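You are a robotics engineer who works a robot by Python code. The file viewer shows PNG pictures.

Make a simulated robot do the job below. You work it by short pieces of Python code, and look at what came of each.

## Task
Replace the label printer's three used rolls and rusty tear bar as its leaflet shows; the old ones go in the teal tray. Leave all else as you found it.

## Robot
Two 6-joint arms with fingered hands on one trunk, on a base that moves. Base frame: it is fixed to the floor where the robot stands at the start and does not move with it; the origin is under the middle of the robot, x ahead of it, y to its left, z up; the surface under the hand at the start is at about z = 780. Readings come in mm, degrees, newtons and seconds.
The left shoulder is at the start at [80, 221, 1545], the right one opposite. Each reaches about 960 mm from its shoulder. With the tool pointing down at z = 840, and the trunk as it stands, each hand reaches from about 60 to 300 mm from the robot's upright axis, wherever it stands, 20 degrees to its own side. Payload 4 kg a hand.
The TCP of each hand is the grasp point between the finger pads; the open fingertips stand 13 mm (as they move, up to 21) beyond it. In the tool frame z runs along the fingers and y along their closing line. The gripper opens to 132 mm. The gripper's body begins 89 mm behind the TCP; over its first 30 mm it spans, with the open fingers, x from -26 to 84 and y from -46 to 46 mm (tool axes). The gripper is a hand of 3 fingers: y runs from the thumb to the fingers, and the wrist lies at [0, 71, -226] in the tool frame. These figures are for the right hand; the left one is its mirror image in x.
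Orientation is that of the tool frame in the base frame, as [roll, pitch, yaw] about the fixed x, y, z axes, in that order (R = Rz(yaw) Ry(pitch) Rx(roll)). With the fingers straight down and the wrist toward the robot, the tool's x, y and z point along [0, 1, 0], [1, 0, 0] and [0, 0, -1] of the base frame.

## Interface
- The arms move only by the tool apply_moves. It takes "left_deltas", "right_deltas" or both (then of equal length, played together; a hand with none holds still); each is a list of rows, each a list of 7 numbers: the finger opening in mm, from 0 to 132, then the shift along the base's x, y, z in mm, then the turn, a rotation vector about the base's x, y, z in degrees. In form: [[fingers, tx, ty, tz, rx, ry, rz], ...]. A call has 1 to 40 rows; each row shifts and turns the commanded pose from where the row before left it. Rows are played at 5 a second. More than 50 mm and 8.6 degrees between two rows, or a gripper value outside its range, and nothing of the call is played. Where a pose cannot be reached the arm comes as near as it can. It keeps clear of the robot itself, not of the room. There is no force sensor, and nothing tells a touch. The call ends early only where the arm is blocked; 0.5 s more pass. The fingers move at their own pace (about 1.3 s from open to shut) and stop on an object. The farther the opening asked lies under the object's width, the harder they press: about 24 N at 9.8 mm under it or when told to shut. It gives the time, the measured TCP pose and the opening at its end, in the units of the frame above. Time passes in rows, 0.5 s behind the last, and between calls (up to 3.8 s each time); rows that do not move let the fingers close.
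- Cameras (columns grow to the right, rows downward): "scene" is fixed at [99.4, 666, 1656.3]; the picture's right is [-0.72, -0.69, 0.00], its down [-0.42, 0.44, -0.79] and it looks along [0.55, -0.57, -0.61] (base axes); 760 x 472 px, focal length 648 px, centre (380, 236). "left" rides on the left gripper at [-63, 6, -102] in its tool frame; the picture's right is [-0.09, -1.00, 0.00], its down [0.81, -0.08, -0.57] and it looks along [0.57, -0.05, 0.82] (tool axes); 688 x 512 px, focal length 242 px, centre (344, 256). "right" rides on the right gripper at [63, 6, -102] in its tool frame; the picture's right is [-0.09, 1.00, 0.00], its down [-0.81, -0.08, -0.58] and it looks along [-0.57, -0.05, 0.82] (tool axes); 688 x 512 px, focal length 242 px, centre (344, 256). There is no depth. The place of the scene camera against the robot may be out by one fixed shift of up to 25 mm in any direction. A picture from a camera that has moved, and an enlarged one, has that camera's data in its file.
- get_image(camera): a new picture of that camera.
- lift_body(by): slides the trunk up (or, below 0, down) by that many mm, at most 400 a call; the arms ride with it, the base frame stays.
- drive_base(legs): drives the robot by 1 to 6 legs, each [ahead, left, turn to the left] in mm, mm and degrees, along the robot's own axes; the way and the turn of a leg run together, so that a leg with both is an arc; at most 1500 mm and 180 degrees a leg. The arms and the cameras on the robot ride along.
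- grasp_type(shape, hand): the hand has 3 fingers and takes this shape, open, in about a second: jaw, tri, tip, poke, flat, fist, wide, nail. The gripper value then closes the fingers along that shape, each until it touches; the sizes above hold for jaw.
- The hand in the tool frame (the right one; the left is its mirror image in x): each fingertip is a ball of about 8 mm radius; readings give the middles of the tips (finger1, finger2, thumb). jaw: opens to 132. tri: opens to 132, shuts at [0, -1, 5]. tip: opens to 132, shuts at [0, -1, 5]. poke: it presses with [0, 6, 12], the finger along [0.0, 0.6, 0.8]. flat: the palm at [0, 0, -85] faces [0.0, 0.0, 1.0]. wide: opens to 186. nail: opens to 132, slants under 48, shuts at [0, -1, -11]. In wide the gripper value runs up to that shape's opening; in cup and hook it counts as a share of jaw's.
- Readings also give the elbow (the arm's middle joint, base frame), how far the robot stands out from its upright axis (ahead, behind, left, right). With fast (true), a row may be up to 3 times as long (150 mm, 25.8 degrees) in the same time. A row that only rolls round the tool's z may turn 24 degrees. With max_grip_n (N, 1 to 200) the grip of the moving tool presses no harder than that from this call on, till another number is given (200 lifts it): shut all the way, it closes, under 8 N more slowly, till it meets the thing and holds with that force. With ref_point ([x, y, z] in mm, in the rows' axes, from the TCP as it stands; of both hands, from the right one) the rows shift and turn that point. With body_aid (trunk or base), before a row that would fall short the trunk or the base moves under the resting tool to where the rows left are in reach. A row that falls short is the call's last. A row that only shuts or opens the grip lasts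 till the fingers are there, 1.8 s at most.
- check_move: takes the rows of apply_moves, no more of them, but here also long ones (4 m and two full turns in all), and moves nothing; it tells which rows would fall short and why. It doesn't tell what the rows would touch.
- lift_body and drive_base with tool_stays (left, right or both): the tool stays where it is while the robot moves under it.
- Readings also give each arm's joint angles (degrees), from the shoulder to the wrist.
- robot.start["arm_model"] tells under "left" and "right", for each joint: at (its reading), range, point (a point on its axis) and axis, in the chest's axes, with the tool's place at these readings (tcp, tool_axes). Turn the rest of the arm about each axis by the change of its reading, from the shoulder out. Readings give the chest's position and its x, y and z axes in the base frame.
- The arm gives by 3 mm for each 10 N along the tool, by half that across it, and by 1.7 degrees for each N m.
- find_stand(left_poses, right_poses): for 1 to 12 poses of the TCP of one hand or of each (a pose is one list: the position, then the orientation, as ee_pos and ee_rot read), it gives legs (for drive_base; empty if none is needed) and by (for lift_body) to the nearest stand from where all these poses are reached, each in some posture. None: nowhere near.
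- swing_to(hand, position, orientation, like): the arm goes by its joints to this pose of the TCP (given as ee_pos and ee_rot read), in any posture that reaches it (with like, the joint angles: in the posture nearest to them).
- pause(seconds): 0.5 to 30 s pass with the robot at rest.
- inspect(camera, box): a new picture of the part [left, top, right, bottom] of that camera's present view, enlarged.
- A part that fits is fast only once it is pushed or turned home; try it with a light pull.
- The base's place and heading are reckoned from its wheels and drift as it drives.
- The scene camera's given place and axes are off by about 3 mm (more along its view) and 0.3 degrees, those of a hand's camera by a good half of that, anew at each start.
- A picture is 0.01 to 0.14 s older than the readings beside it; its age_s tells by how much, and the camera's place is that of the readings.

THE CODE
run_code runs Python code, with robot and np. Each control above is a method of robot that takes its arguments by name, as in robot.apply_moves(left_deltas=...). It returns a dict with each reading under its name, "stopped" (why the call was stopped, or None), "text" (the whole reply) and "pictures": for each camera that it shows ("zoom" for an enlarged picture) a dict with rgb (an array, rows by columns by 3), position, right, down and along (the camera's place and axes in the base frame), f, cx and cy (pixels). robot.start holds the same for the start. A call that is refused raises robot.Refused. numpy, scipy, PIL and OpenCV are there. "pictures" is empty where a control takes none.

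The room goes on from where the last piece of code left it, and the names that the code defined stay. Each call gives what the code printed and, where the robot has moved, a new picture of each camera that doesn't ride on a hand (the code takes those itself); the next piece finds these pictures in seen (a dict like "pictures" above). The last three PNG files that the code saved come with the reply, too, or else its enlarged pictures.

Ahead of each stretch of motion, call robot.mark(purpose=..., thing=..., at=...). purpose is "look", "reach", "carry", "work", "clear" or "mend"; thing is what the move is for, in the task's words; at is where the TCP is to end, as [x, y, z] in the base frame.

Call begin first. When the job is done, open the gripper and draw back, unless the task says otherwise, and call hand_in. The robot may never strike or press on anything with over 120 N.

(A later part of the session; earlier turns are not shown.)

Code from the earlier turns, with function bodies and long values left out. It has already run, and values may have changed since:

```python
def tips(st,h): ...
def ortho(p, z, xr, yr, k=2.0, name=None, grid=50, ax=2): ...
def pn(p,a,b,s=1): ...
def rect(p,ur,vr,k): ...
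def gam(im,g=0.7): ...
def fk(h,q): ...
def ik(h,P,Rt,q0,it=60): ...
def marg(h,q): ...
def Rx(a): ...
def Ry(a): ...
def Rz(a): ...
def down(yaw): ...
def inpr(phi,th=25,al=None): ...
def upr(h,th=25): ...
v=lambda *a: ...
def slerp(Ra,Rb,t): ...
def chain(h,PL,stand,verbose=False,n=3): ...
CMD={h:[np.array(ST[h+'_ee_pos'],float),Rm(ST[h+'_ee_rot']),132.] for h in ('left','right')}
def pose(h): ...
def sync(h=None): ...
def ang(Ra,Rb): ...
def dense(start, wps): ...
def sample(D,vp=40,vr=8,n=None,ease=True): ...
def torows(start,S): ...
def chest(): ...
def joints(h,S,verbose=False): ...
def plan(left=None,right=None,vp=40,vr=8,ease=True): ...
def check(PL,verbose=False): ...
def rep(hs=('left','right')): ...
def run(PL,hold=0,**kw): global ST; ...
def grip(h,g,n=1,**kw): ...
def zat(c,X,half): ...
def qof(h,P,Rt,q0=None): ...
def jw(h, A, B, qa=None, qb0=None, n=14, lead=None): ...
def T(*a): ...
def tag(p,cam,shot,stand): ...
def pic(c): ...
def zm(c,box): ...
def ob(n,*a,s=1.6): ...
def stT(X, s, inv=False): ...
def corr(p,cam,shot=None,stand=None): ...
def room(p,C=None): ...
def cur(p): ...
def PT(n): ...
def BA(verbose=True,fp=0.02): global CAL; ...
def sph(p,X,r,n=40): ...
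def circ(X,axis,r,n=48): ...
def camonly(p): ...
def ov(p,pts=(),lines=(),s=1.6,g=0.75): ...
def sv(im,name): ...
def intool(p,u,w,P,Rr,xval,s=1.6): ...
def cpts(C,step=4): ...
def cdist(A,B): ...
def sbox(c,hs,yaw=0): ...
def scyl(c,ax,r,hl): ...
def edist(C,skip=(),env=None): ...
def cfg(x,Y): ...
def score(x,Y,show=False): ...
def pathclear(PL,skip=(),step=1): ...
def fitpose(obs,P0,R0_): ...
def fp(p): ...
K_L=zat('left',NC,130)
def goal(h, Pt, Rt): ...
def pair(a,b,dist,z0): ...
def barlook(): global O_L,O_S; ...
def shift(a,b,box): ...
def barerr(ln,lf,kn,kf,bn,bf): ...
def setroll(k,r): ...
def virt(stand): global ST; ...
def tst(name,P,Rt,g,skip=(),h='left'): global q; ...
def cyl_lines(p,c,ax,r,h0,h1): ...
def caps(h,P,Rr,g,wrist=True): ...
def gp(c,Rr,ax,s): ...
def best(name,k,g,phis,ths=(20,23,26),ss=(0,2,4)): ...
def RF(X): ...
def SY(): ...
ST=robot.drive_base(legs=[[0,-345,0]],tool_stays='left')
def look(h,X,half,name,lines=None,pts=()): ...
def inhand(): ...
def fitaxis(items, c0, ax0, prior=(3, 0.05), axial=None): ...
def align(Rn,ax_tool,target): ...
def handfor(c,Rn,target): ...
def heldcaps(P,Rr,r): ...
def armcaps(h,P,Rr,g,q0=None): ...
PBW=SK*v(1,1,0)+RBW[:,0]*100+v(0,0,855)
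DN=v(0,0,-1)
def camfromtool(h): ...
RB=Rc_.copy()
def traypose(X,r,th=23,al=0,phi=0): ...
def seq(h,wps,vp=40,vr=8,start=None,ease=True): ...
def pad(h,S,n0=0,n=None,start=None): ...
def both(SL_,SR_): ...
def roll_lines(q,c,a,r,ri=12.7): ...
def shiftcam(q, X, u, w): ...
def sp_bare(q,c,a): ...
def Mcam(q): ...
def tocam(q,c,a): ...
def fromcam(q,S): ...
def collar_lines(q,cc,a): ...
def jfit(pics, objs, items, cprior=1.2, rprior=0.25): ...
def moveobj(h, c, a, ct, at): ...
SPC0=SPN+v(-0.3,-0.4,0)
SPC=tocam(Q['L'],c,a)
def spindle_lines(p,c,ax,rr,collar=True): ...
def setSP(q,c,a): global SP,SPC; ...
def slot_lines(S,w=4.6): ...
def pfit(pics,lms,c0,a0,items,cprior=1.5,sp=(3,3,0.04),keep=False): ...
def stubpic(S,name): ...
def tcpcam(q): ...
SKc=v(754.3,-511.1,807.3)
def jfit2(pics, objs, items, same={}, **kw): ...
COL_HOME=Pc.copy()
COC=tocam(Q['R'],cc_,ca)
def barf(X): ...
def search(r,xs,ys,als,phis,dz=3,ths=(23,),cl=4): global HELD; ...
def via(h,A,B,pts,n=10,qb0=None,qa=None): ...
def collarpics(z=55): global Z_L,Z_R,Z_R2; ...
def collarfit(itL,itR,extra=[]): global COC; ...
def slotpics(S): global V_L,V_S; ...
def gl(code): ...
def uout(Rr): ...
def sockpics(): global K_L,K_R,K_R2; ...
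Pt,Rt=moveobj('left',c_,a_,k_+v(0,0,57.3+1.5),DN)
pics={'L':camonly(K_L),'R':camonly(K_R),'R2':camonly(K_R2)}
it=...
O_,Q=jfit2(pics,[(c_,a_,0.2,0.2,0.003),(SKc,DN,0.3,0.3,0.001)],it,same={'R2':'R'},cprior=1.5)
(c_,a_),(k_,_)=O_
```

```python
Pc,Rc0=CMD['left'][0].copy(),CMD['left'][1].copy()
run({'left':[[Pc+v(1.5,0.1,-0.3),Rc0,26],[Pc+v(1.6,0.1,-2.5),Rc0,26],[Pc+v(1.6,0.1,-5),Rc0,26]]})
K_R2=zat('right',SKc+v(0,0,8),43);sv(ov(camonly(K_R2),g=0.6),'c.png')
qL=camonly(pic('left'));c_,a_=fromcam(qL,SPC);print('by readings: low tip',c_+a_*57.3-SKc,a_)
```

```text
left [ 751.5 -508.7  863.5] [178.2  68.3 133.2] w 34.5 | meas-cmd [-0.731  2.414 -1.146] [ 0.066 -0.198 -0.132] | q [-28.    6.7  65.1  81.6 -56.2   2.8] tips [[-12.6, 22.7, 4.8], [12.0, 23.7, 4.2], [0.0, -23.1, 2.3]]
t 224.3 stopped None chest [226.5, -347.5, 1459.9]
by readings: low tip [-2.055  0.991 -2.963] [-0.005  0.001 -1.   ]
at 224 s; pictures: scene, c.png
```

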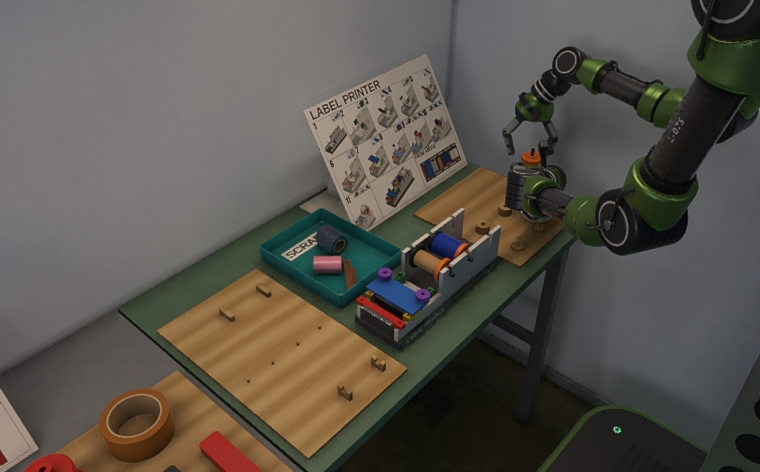

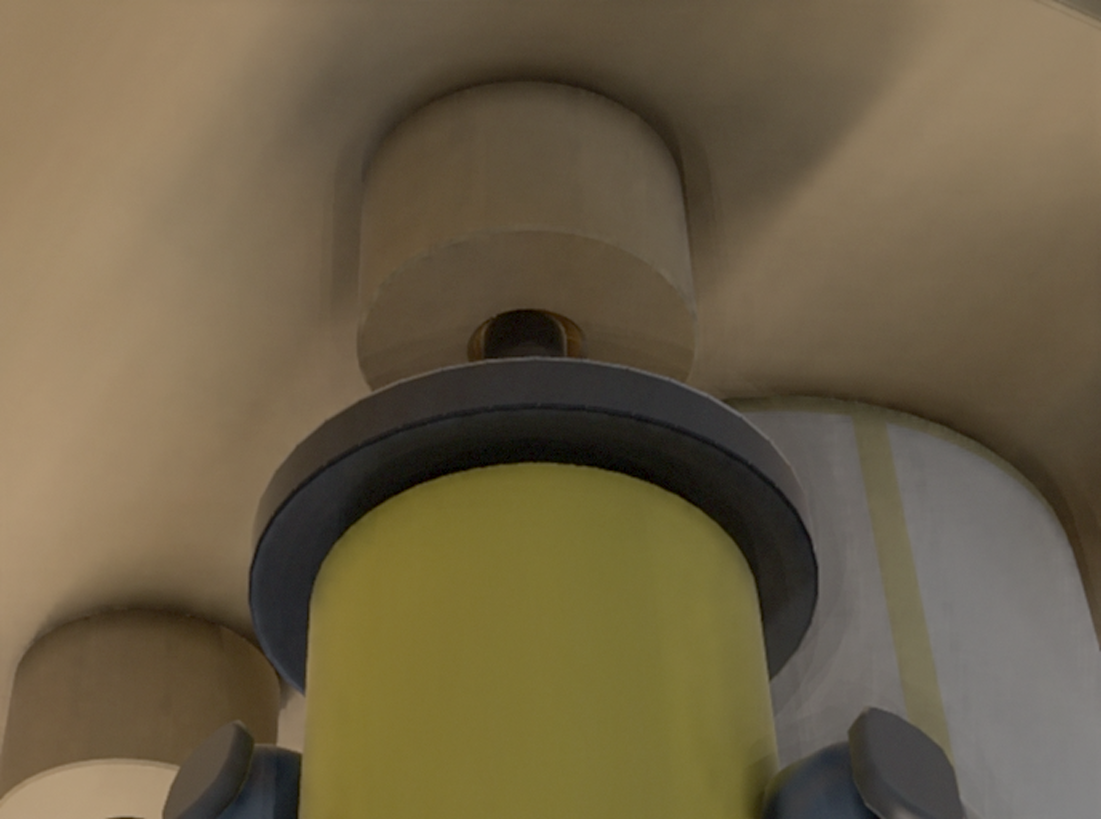

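```python
Pc,Rc0=CMD['left'][0].copy(),CMD['left'][1].copy()
run({'left':seq('left',[(Pc+v(0.3,-0.3,-14.2),Rc0,26)],vp=5.5)})
sockpics()
print(COL_HOME,RB,PBW)
PBg=v(754.4,-511.9,884.7)
wB=[(PBg+RB[:,0]*35+v(0,0,14),RB,62,25),(PBg+v(0,0,9),RB,60,6),(PBg,RB,58)]
PL={'right':seq('right',wB,vp=25)};check(PL);pathclear(PL)
```

```text
left [ 751.7 -510.1  848.7] [178.2  68.3 133.2] w 34.5 | meas-cmd [-0.831  1.314 -1.746] [ 0.066 -0.198 -0.132] | q [-28.1   8.2  60.5  83.7 -55.6  -1. ] tips [[-12.6, 22.7, 4.8], [12.0, 23.7, 4.2], [0.0, -23.1, 2.3]]
t 225.2 stopped None chest [226.4, -347.5, 1459.9]
by readings: low tip [ -0.434  -1.602 -16.857] [-0.004 -0.001 -1.   ]
[ 754.37  -511.958  884.7  ] [[ 0.572 -0.82   0.   ]
 [-0.82  -0.572  0.   ]
 [-0.    -0.    -1.   ]] [ 811.329 -592.909  855.   ]
right 7 rows; min margin 26.9 end [ -2.227   2.11   98.084  22.108 -66.644 144.747]
every row is in reach
right fingertips at the last pose, as now bent (base frame): [[730.0, -544.0, 880.0], [715.0, -525.0, 880.0], [787.0, -489.0, 882.0]]
{'right': (34.6, 'white', 'fb_dist', 6), 'arms': (np.float64(0.4), 'fb_dip', 'th_dist', 6)}
at 225 s; pictures: scene, a.png, b.png, c.png
```

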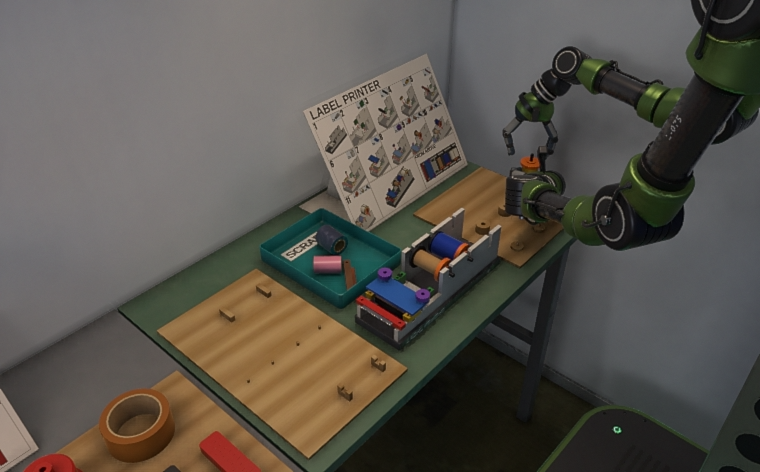

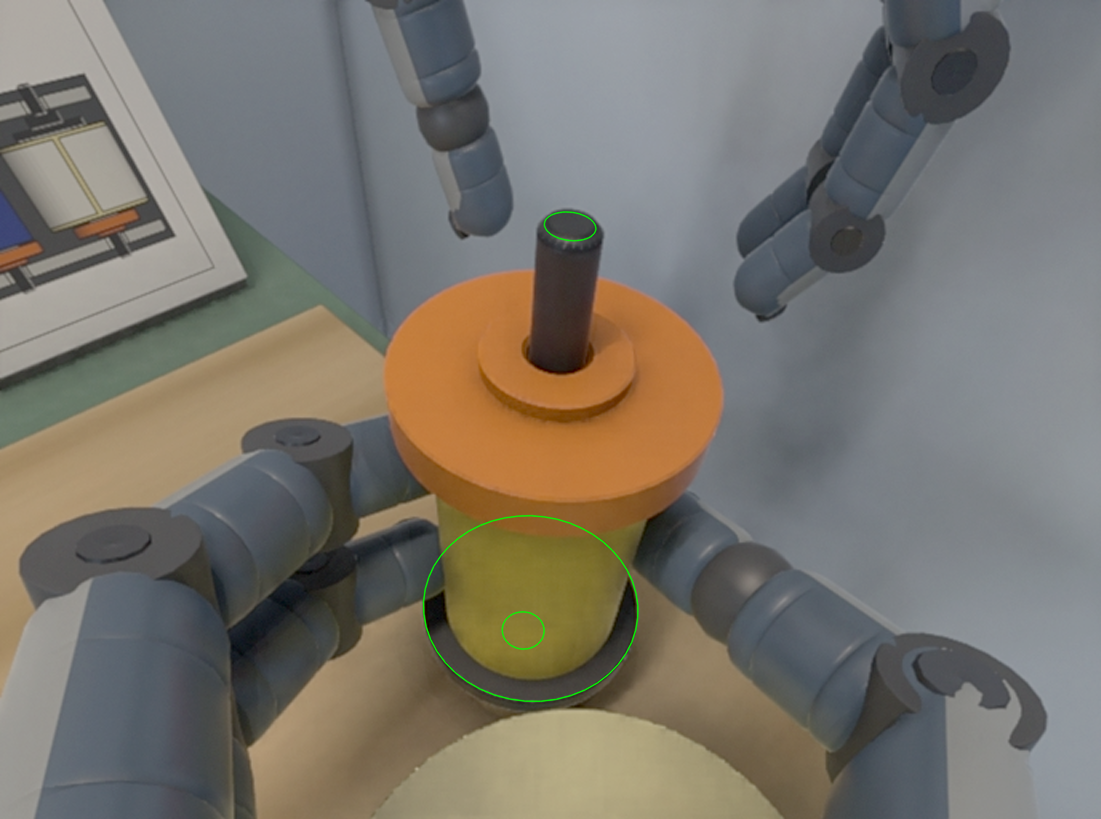

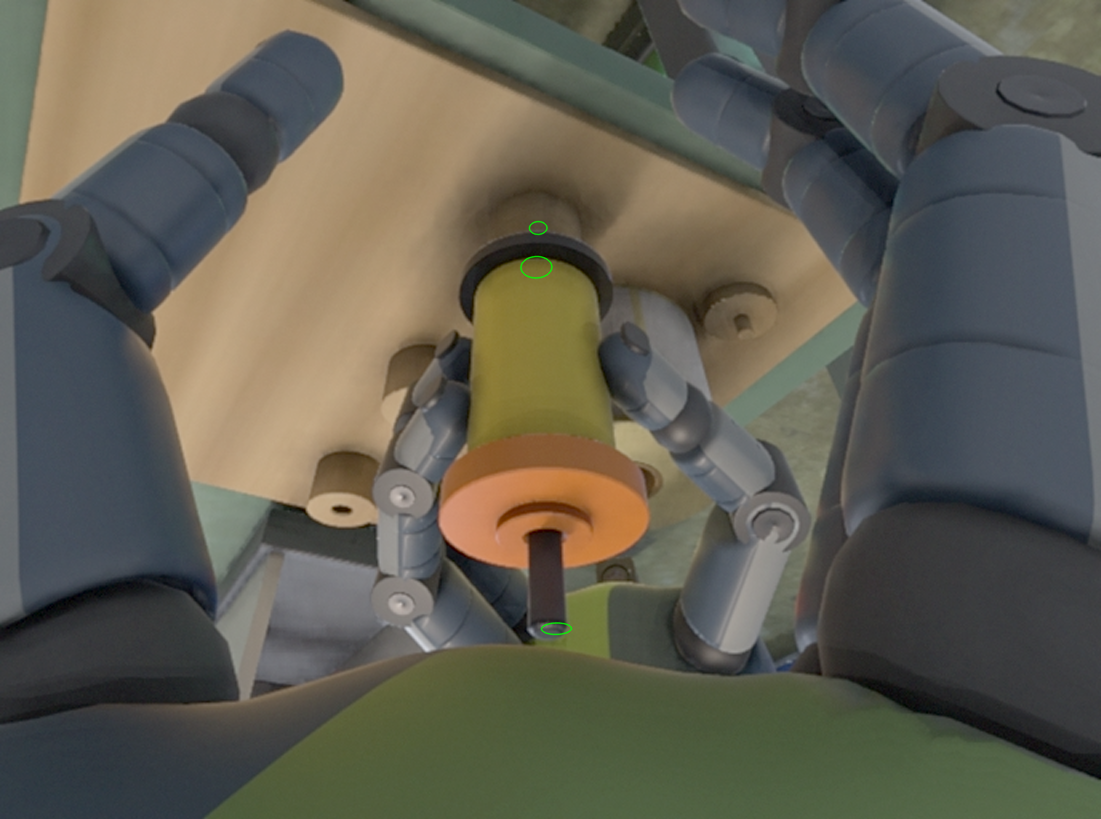

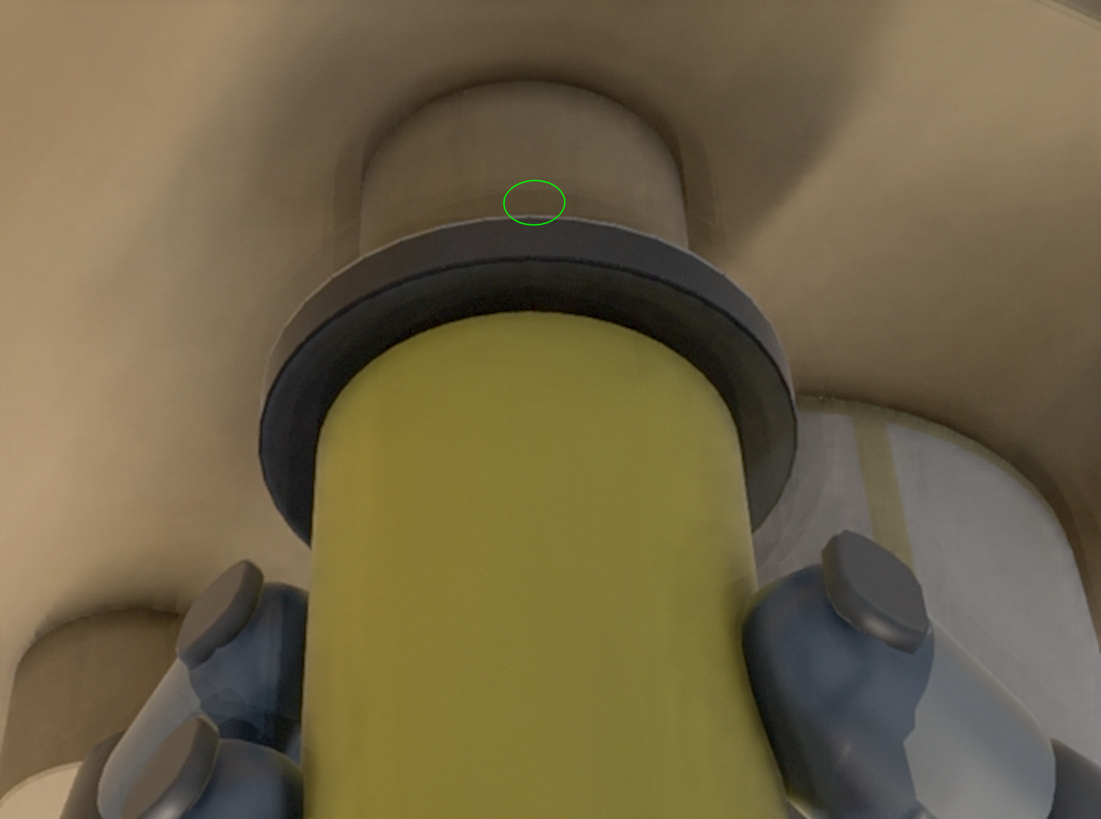

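```python
PA_,RA_=pose('left')
CA=caps('left',PA_,RA_,35)
for dz in (0,1,2):
  for g in (58,54,46):
    CB=caps('right',PBg+v(0,0,dz),RB,g);print(dz,g,cdist(CA,CB))
for yaw in (-10,-5,5,10):
    CB=caps('right',PBg,Rz(yaw)@RB,56);print(yaw,cdist(CA,CB))
print(pose('right'),tips('left'),tips('right'))
print(COC, Mcam(camonly(K_R))@COC[0]+camonly(K_R)['position']-pose('right')[0])
```

```text
0 58 (np.float64(2.6), 'fb_dip', 'th_dist')
0 54 (np.float64(2.6), 'fb_dip', 'th_dist')
0 46 (np.float64(3.1), 'fb_dip', 'th_dist')
1 58 (np.float64(3.3), 'fb_dip', 'th_dist')
1 54 (np.float64(3.3), 'fb_dip', 'th_dist')
1 46 (np.float64(3.8), 'fb_dip', 'th_dist')
2 58 (np.float64(4.0), 'fb_dip', 'th_dist')
2 54 (np.float64(4.0), 'fb_dip', 'th_dist')
2 46 (np.float64(4.6), 'fb_dip', 'th_dist')
-10 (np.float64(7.1), 'fb_dist', 'th_dist')
-5 (np.float64(4.9), 'fb_dip', 'th_dist')
5 (np.float64(0.4), 'fb_dip', 'th_dist')
10 (np.float64(-1.3), 'fb_dip', 'th_dist')
Traceback (most recent call last):
  File "code199", line 8, in <module>
    print(pose('right'),tips('left'),tips('right'))
                        ~~~~^^^^^^^^
TypeError: tips() missing 1 required positional argument: 'h'
at 225 s; pictures: none, as the robot has not moved
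```

```python
RB2=Rz(-4)@RB
wB=[(PBg+RB[:,0]*35+v(0,0,14),RB2,62,25),(PBg+v(0,0,9),RB2,60,6),(PBg,RB2,58)]
robot.mark(purpose='reach',thing='orange collar of the label spindle',at=PBg.tolist())
PL={'right':seq('right',wB,vp=22)}
run(PL)
Z_L=zat('left',SPC0+v(0,0,35),130);qL=camonly(Z_L);sv(ov(qL,g=0.6),'a.png')
Z_R=zat('right',SPC0+v(0,0,35),130);qR=camonly(Z_R);sv(ov(qR,[],[circ(SPC0+v(0,0,36.5),DN,24),circ(SPC0+v(0,0,57.3),DN,3)],g=0.6),'b.png')
```

```text
right [ 752.8 -512.8  886. ] [-179.9   -0.1  -59. ] w 57.5 | meas-cmd [-1.6 -0.9  1.3] [-0.034 -0.137  0.1  ] | q [ -2.8   1.   99.7  19.3 -65.1 149.5] tips [[12.1, 37.2, 5.8], [-11.6, 37.0, 4.8], [-0.1, -38.3, 3.7]]
t 227.1 stopped None chest [226.1, -347.3, 1459.9]
at 227 s; pictures: scene, a.png, b.png
```

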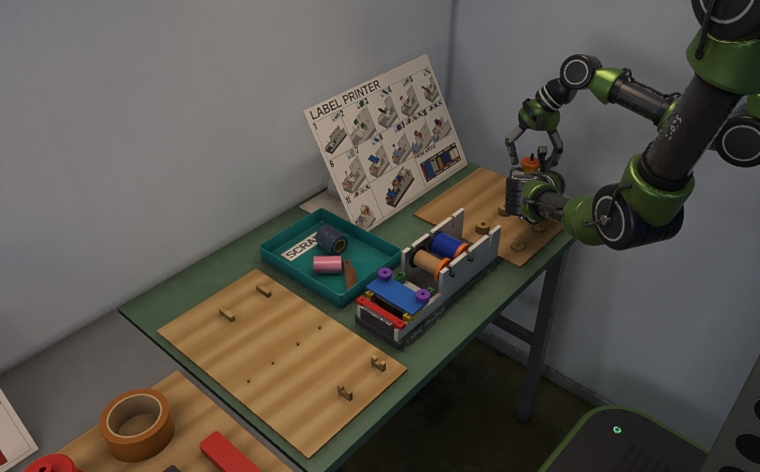

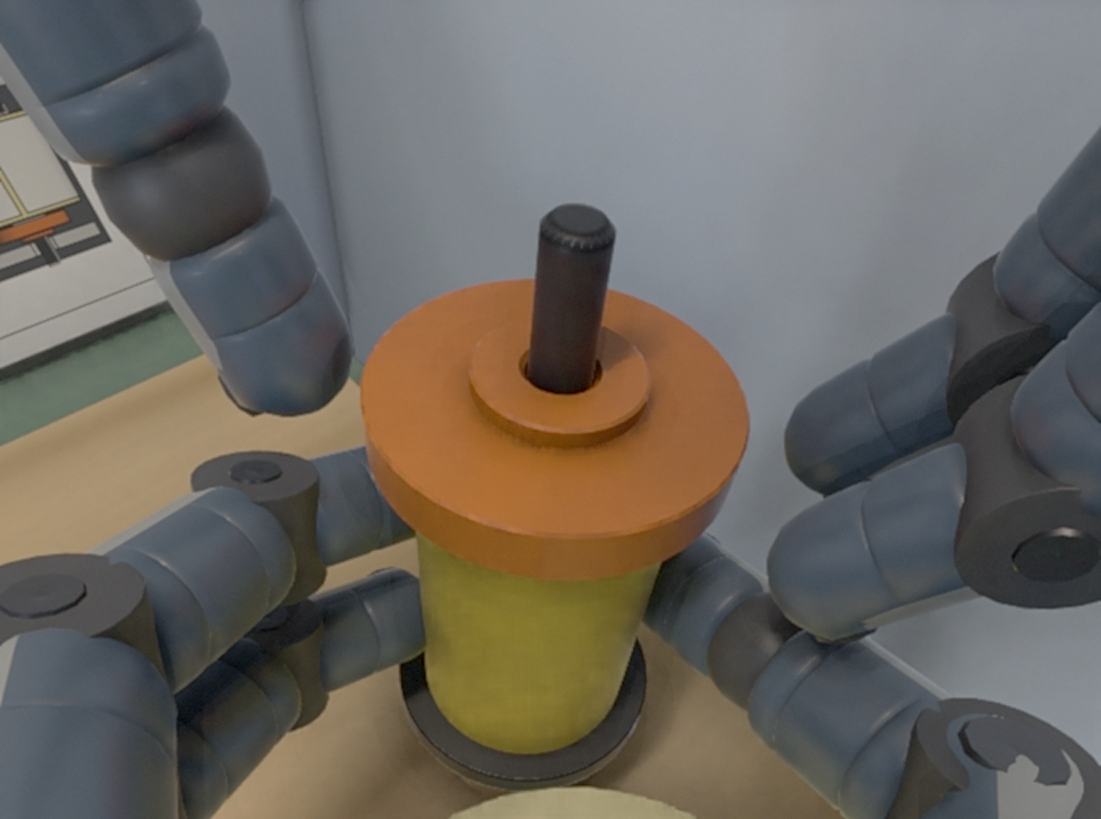

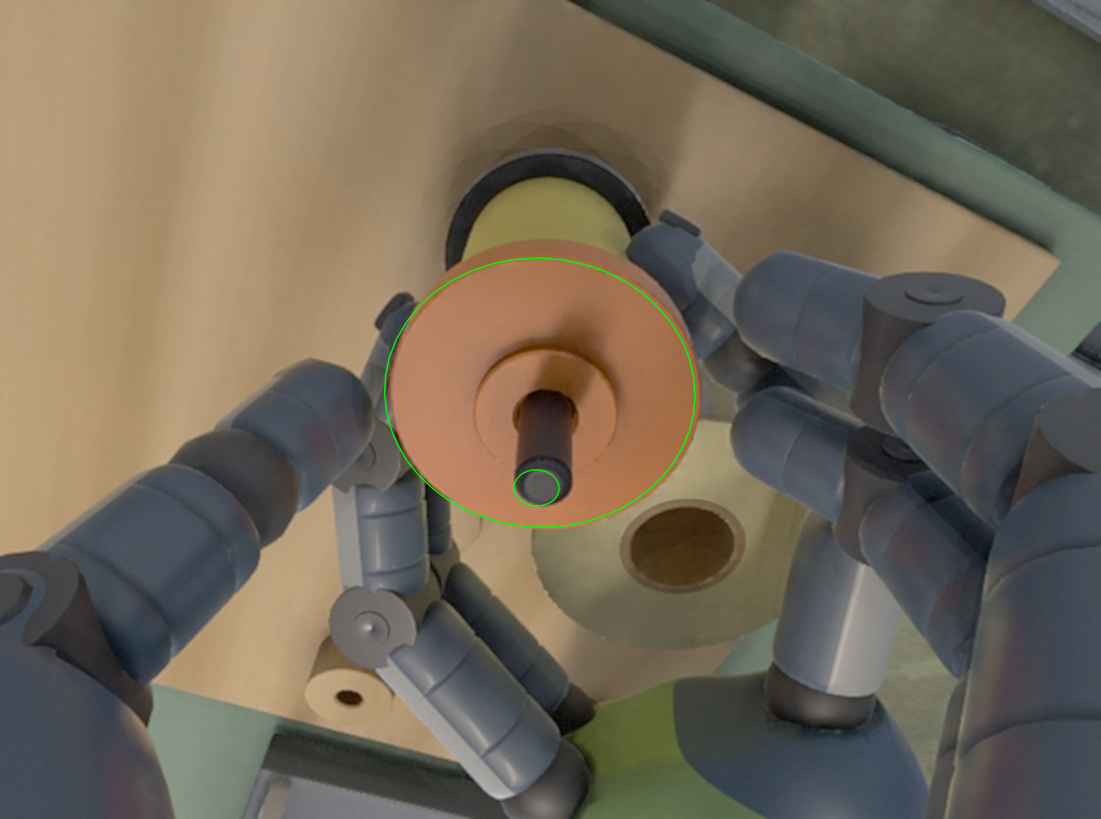

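```python
pics={'L':camonly(Z_L),'R':camonly(Z_R)}
c_,a_=fromcam(pics['L'],SPC);T=tips(ST,'right')
it=[('L',0,578,218,'pt',-57.3,0),('L',0,361,400,'circ',-36.5,24),('L',0,749,420,'circ',-36.5,24),('L',0,560,540,'circ',-36.5,24),('L',0,560,580,'circ',-29,24),('L',0,525,779,'circ',27.8,23.9),
('R',0,543,486,'pt',-57.3,0),('R',0,390,392,'circ',-36.5,24),('R',0,701,392,'circ',-36.5,24),('R',0,545,527,'circ',-36.5,24),('R',0,545,239,'circ',-29,24),('R',0,548,153,'circ',27.8,23.9),
('L',1,838,443,'pt',0,0),('R',1,783,300,'pt',0,0),('L',2,830,570,'pt',0,0),('R',2,782,438,'pt',0,0),('L',3,293,355,'pt',0,0),('R',3,322,408,'pt',0,0)]
O_,Q=jfit(pics,[(c_,a_,0.3,0.3,0.005)]+[(t,DN,3,3,0.01) for t in T],it,cprior=1.5)
c_,a_=O_[0];print(c_,a_)
for (b,_),t in zip(O_[1:],T): print(RB2.T@(b-(c_-a_*32.75)),'readings',RB2.T@(t-(c_-a_*32.75)))
```

```text
res [-1.  5. -1. -1.  2. -1.  4. -0.  1. -0. -1. -1. -1. -2.  0. -0. -0.  0.  2.  0. -6. -0. -1. -0.  1. -0.] cam shifts [ 0.2  1.  -0.1  1.  -0.9 -0.3]
[ 754.18  -512.65   847.892] [-0.009  0.009 -1.   ]
[11.579 36.928  2.902] readings [11.188 38.543  0.483]
[-12.338  37.171   1.437] readings [-12.514  38.386  -0.476]
[  0.187 -36.639   1.661] readings [ -1.148 -36.932  -1.727]
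at 227 s; pictures: none, as the robot has not moved
```

```python
robot.mark(purpose='work',thing='orange collar, pull it off the label spindle',at=(PBg+v(0,0,14)).tolist())
grip('right',30)
Pb=CMD['right'][0].copy()
run({'right':[[Pb+v(0,0,z),RB2,30] for z in (2,5,9,14)]})
Z_L=zat('left',SPC0+v(0,0,35),130);qL=camonly(Z_L);sv(ov(qL,g=0.6),'a.png')
Z_R=zat('right',SPC0+v(0,0,45),100);qR=camonly(Z_R);sv(ov(qR,g=0.6),'b.png')
```

```text
right [ 753.  -512.7  885.5] [-179.8   -0.1  -59. ] w 41.3 | meas-cmd [-1.4 -0.8  0.8] [ 0.017 -0.223  0.1  ] | q [ -2.8   1.   99.5  19.4 -65.  149.4] tips [[11.9, 28.5, 4.9], [-12.2, 27.5, 4.6], [-0.4, -28.0, 3.1]]
t 228.3 stopped None chest [226.1, -347.2, 1459.9]
right [ 754.5 -511.4  901.3] [-179.8   -0.2  -59. ] w 40.7 | meas-cmd [0.1 0.5 2.6] [-0.069 -0.274  0.1  ] | q [ -2.9   1.3 101.9  19.  -67.3 150.4] tips [[12.0, 27.0, 5.3], [-12.2, 27.5, 4.6], [-0.4, -28.0, 3.1]]
t 229.5 stopped None chest [226.1, -347.2, 1459.9]
at 229 s; pictures: scene, a.png, b.png
```

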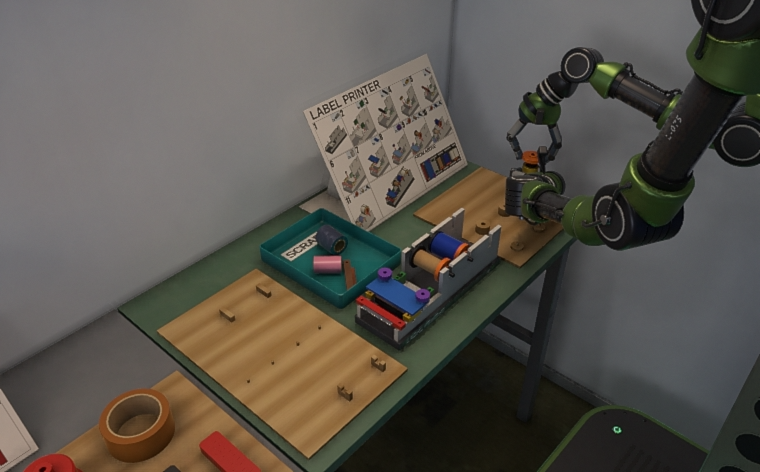

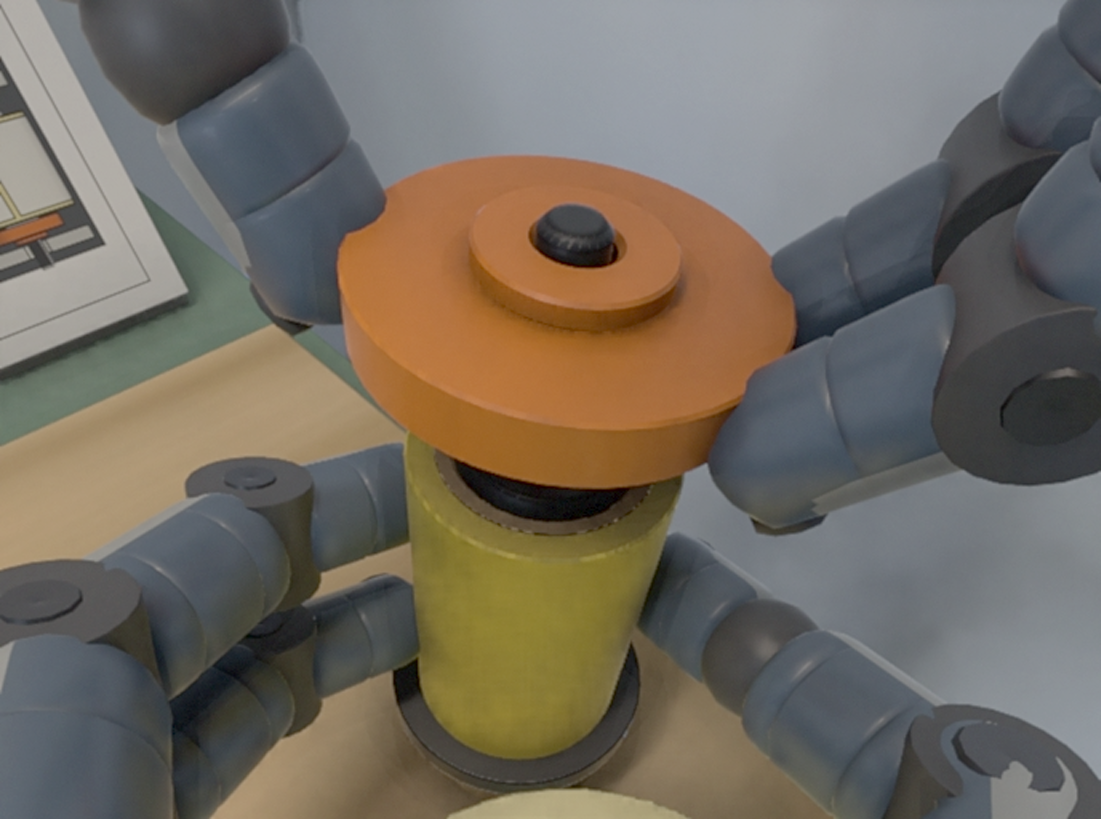

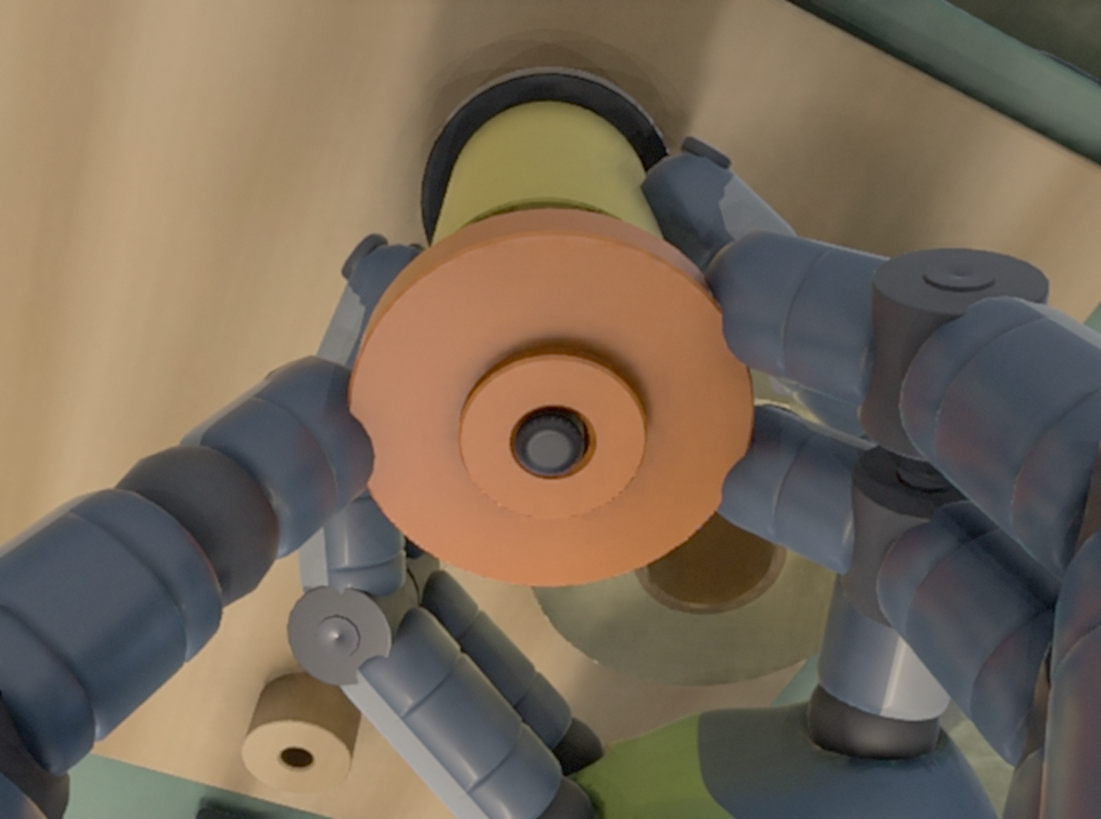

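```python
pics={'L':camonly(Z_L),'R':camonly(Z_R)}
c_,d_=fromcam(pics['R'],COC);s_,a_=fromcam(pics['L'],SPC)
it=[('L',0,338,268,'circ',-3.75,24),('L',0,796,305,'circ',-3.75,24),('L',0,600,430,'circ',-3.75,24),('L',0,540,156,'circ',-3.75,24),('L',0,600,487,'circ',3.75,24),('L',0,470,240,'circ',-6.75,11),('L',0,682,258,'circ',-6.75,11),('L',0,580,310,'circ',-6.75,11),('L',0,570,187,'circ',-6.75,11),
('R',0,349,395,'circ',-3.75,24),('R',0,752,405,'circ',-3.75,24),('R',0,550,586,'circ',-3.75,24),('R',0,555,226,'circ',-3.75,24),('R',0,550,208,'circ',3.75,24),('R',0,460,435,'circ',-6.75,11),('R',0,647,435,'circ',-6.75,11),('R',0,553,353,'circ',-6.75,11),('R',0,553,517,'circ',-6.75,11),('R',0,552,441,'pt',-6.75,0),
('L',1,576,219,'pt',-57.3,0),('R',1,548,450,'pt',-57.3,0),('L',1,520,780,'circ',27.8,23.9),('R',1,550,74,'circ',27.8,23.9),('R',1,421,200,'circ',27.8,23.9)]
O_,Q=jfit(pics,[(c_,d_,3,3,0.05),(s_,a_,1,1,0.01)],it,cprior=1.5)
(c_,d_),(s_,a_)=O_;print(c_,d_,s_,a_);COC=tocam(Q['R'],c_,d_);print(COC)
print('collar in tool',pose('right')[1].T@(c_-pose('right')[0]))
HELD=[(19,False)]
res=search(19,range(855,915,8),range(-80,-40,6),(-45,-35,-25,-10),(0,10,-10))
for r_ in res[:12]: print(r_)
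sv(ov(cur(zat('scene',v(900,-20,800),55)),[RF(v(872,-63,783))],g=0.6),'a.png')
```

```text
res [ 0.  1.  1.  0. -2. -0. -1.  2.  0. -0. -1.  1.  4. -1. -2.  0.  1. -0.  1. -1. -0.  0.  0.  0. -0. -1. -0.] cam shifts [ 0.   0.6 -0.8  1.1  0.  -0.3]
[ 753.917 -512.652  895.775] [ 0.022  0.032 -0.999] [ 753.988 -512.124  847.549] [-0.005  0.01  -1.   ]
(array([ -0.244, -10.28 , 121.269]), array([-0.034, -0.554,  0.832]))
collar in tool [0.753 1.164 5.524]
(6.8, 879, -68, 23, -45, 0, (6.8, 'trayR', 'fa_dip'), (4.2, 'oldbar', 'held'), 45, array([   8.,   16.,   64.,  -14.,  -36., -127.]))
(6.3, 879, -62, 23, -35, 0, (7.4, 'old2', 'th_dip'), (3.3, 'oldbar', 'held'), 62, array([   6.,   16.,   64.,  -26.,  -41., -109.]))
(5.5, 887, -62, 23, -25, 0, (5.5, 'trayR', 'fa_dip'), (2.7, 'oldbar', 'held'), 60, array([  4.,  18.,  62., -35., -46., -93.]))
(5.4, 871, -62, 23, -45, 0, (5.4, 'trayN', 'fb_mid'), (4.5, 'oldbar', 'held'), 44, array([   9.,   15.,   65.,  -13.,  -37., -128.]))
(5.3, 879, -74, 23, -45, 10, (5.3, 'trayR', 'fa_dist'), (7.6, 'oldbar', 'held'), 39, array([  10.,   22.,   57.,   -4.,  -43., -133.]))
(5.1, 871, -68, 23, -45, 0, (5.1, 'trayN', 'fb_mid'), (7.7, 'oldbar', 'held'), 45, array([   8.,   15.,   66.,  -14.,  -37., -127.]))
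(5.1, 871, -56, 23, -45, 0, (5.3, 'old2', 'th_dip'), (2.1, 'oldbar', 'held'), 43, array([  10.,   15.,   65.,  -12.,  -37., -129.]))
(4.9, 879, -62, 23, -35, -10, (4.9, 'trayR', 'fa_dip'), (3.3, 'oldbar', 'held'), 64, array([  3.,  13.,  66., -43., -37., -96.]))
(4.8, 887, -68, 23, -35, 10, (4.8, 'oldbar', 'th_dist'), (3.3, 'old1', 'held'), 55, array([   9.,   22.,   57.,  -13.,  -45., -117.]))
(4.3, 879, -68, 23, -45, 10, (4.3, 'oldbar', 'th_dist'), (4.3, 'oldbar', 'held'), 38, array([  11.,   22.,   57.,   -3.,  -43., -134.]))
at 229 s; pictures: a.png
```

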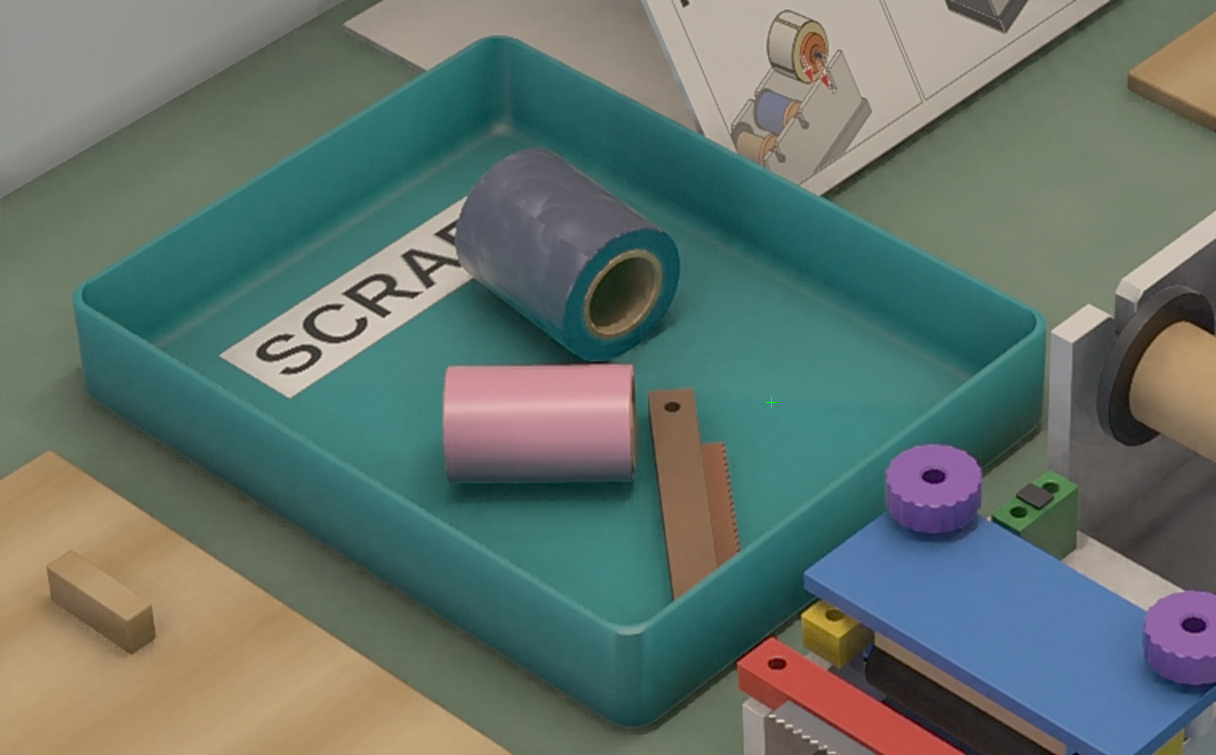

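```python
PBW2=COL_HOME+RB[:,0]*100+v(0,0,28)
RBc=align(RB2,d_,DN) if False else RB2
Pc,Rc0=CMD['left'][0].copy(),CMD['left'][1].copy()
SB=seq('right',[(PBg+v(0,0,46),RB2,30,12),(PBW2,RB2,30)],vp=22)
SA=seq('left',[(Pc+v(0,0,98),Rc0,26)],vp=16)
print(len(SB),len(SA))
n0=len(SB)-2
PL={'right':pad('right',SB,0,n0+len(SA)),'left':pad('left',SA,n0,n0+len(SA))}
check(PL);pathclear(PL,skip=('sock3',))
for i in range(len(PL['left'])):
    a_s,b_s=PL['left'][i],PL['right'][i]
    print(a_s[0],b_s[0],cdist(armcaps('left',*a_s[:3])[0],caps('right',b_s[0],b_s[1],41)+[('col',b_s[0]-v(0,0,5),b_s[0]-v(0,0,6),24)]))
```

```text
8 8
right 14 rows; min margin 20.5 end [  7.971  11.456  91.154  25.107 -71.302 139.827]
left 14 rows; min margin 55.4 end [-28.081   3.416  83.541  72.263 -59.53   20.65 ]
every row is in reach
left fingertips at the last pose, as now bent (base frame): [[775.0, -501.0, 957.0], [768.0, -494.0, 935.0], [737.0, -529.0, 946.0]]
right fingertips at the last pose, as now bent (base frame): [[795.0, -619.0, 909.0], [782.0, -598.0, 909.0], [835.0, -580.0, 911.0]]
{'left': (13.3, 'white', 'th_pip', 0), 'right': (46.6, 'roomwall', 'wrist', 7), 'arms': (np.float64(20.7), 'held', 'th_dist', 0)}
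[ 752.531 -511.414  850.446] [ 754.4   -511.9    908.557] (np.float64(5.1), 'held', 'col')
[ 752.531 -511.414  850.446] [ 756.236 -514.536  927.351] (np.float64(22.7), 'held', 'col')
[ 752.531 -511.414  850.446] [ 767.215 -530.293  926.666] (np.float64(20.8), 'held', 'col')
[ 752.531 -511.414  850.446] [ 778.308 -546.213  923.175] (np.float64(23.6), 'held', 'col')
[ 752.531 -511.414  850.446] [ 789.4   -562.133  919.683] (np.float64(33.0), 'held', 'col')
[ 752.531 -511.414  850.446] [ 800.492 -578.053  916.192] (np.float64(46.6), 'held', 'col')
[ 752.531 -511.414  857.985] [ 808.257 -589.197  913.747] (np.float64(54.8), 'held', 'col')
[ 752.531 -511.414  873.062] [ 811.584 -593.973  912.7  ] (np.float64(56.6), 'held', 'col')
[ 752.531 -511.414  888.139] [ 811.584 -593.973  912.7  ] (np.float64(55.9), 'held', 'col')
[ 752.531 -511.414  903.216] [ 811.584 -593.973  912.7  ] (np.float64(56.1), 'held', 'col')
[ 752.531 -511.414  918.293] [ 811.584 -593.973  912.7  ] (np.float64(56.4), 'held', 'col')
[ 752.531 -511.414  933.369] [ 811.584 -593.973  912.7  ] (np.float64(56.0), 'held', 'col')
[ 752.531 -511.414  943.923] [ 811.584 -593.973  912.7  ] (np.float64(56.6), 'held', 'col')
[ 752.531 -511.414  948.446] [ 811.584 -593.973  912.7  ] (np.float64(57.3), 'held', 'col')
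at 229 s; pictures: scene
```

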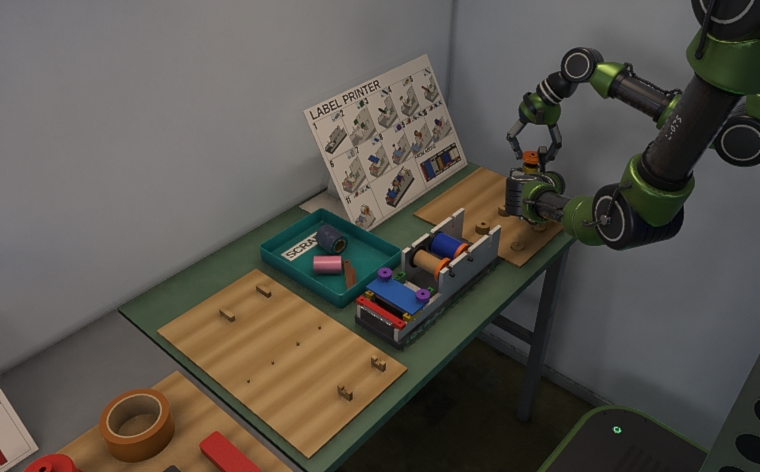

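```python
SB=[[PBg+v(0,0,22),RB2,30],[PBg+v(0,0,34),RB2,30]]+seq('right',[(PBg+v(0,0,46),RB2,30,10),(PBW2,RB2,30)],vp=24,start=[PBg+v(0,0,34),RB2,30],ease=True)
n0=len(SB)-2
PL={'right':pad('right',SB,0,n0+len(SA)),'left':pad('left',SA,n0,n0+len(SA))}
print([s[0].round(0).tolist() for s in SB])
robot.mark(purpose='work',thing='collar aside, used label roll off its spindle',at=(Pc+v(0,0,98)).tolist())
run(PL)
Z_L=zat('left',SPC0+v(0,0,60),170);qL=camonly(Z_L);sv(ov(qL,g=0.6),'a.png')
Z_R=zat('right',SPC0+v(0,0,45),140);qR=camonly(Z_R);sv(ov(qR,g=0.6),'b.png')
```

```text
[[754.0, -512.0, 907.0], [754.0, -512.0, 919.0], [755.0, -513.0, 928.0], [767.0, -529.0, 927.0], [778.0, -545.0, 923.0], [789.0, -562.0, 920.0], [800.0, -578.0, 916.0], [808.0, -589.0, 914.0], [812.0, -594.0, 913.0]]
right [ 811.6 -595.   913.8] [-179.8   -0.1  -59. ] w 40.2 | meas-cmd [ 0.016 -1.027  1.1  ] [ 0.017 -0.223  0.1  ] | q [  8.1  10.7  92.8  25.1 -71.7 140. ] tips [[12.0, 27.0, 5.3], [-12.2, 27.5, 4.6], [-0.4, -28.0, 3.1]]
left [ 752.  -511.   947.7] [178.   68.2 133. ] w 33.3 | meas-cmd [-0.531  0.414 -0.746] [ 0.189 -0.184 -0.146] | q [-28.2   2.7  84.5  72.  -59.5  20.7] tips [[-12.6, 22.7, 4.8], [12.1, 23.2, 3.8], [0.7, -24.1, 2.5]]
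t 232.9 stopped None chest [226.4, -347.5, 1459.9]
at 233 s; pictures: scene, a.png, b.png
```

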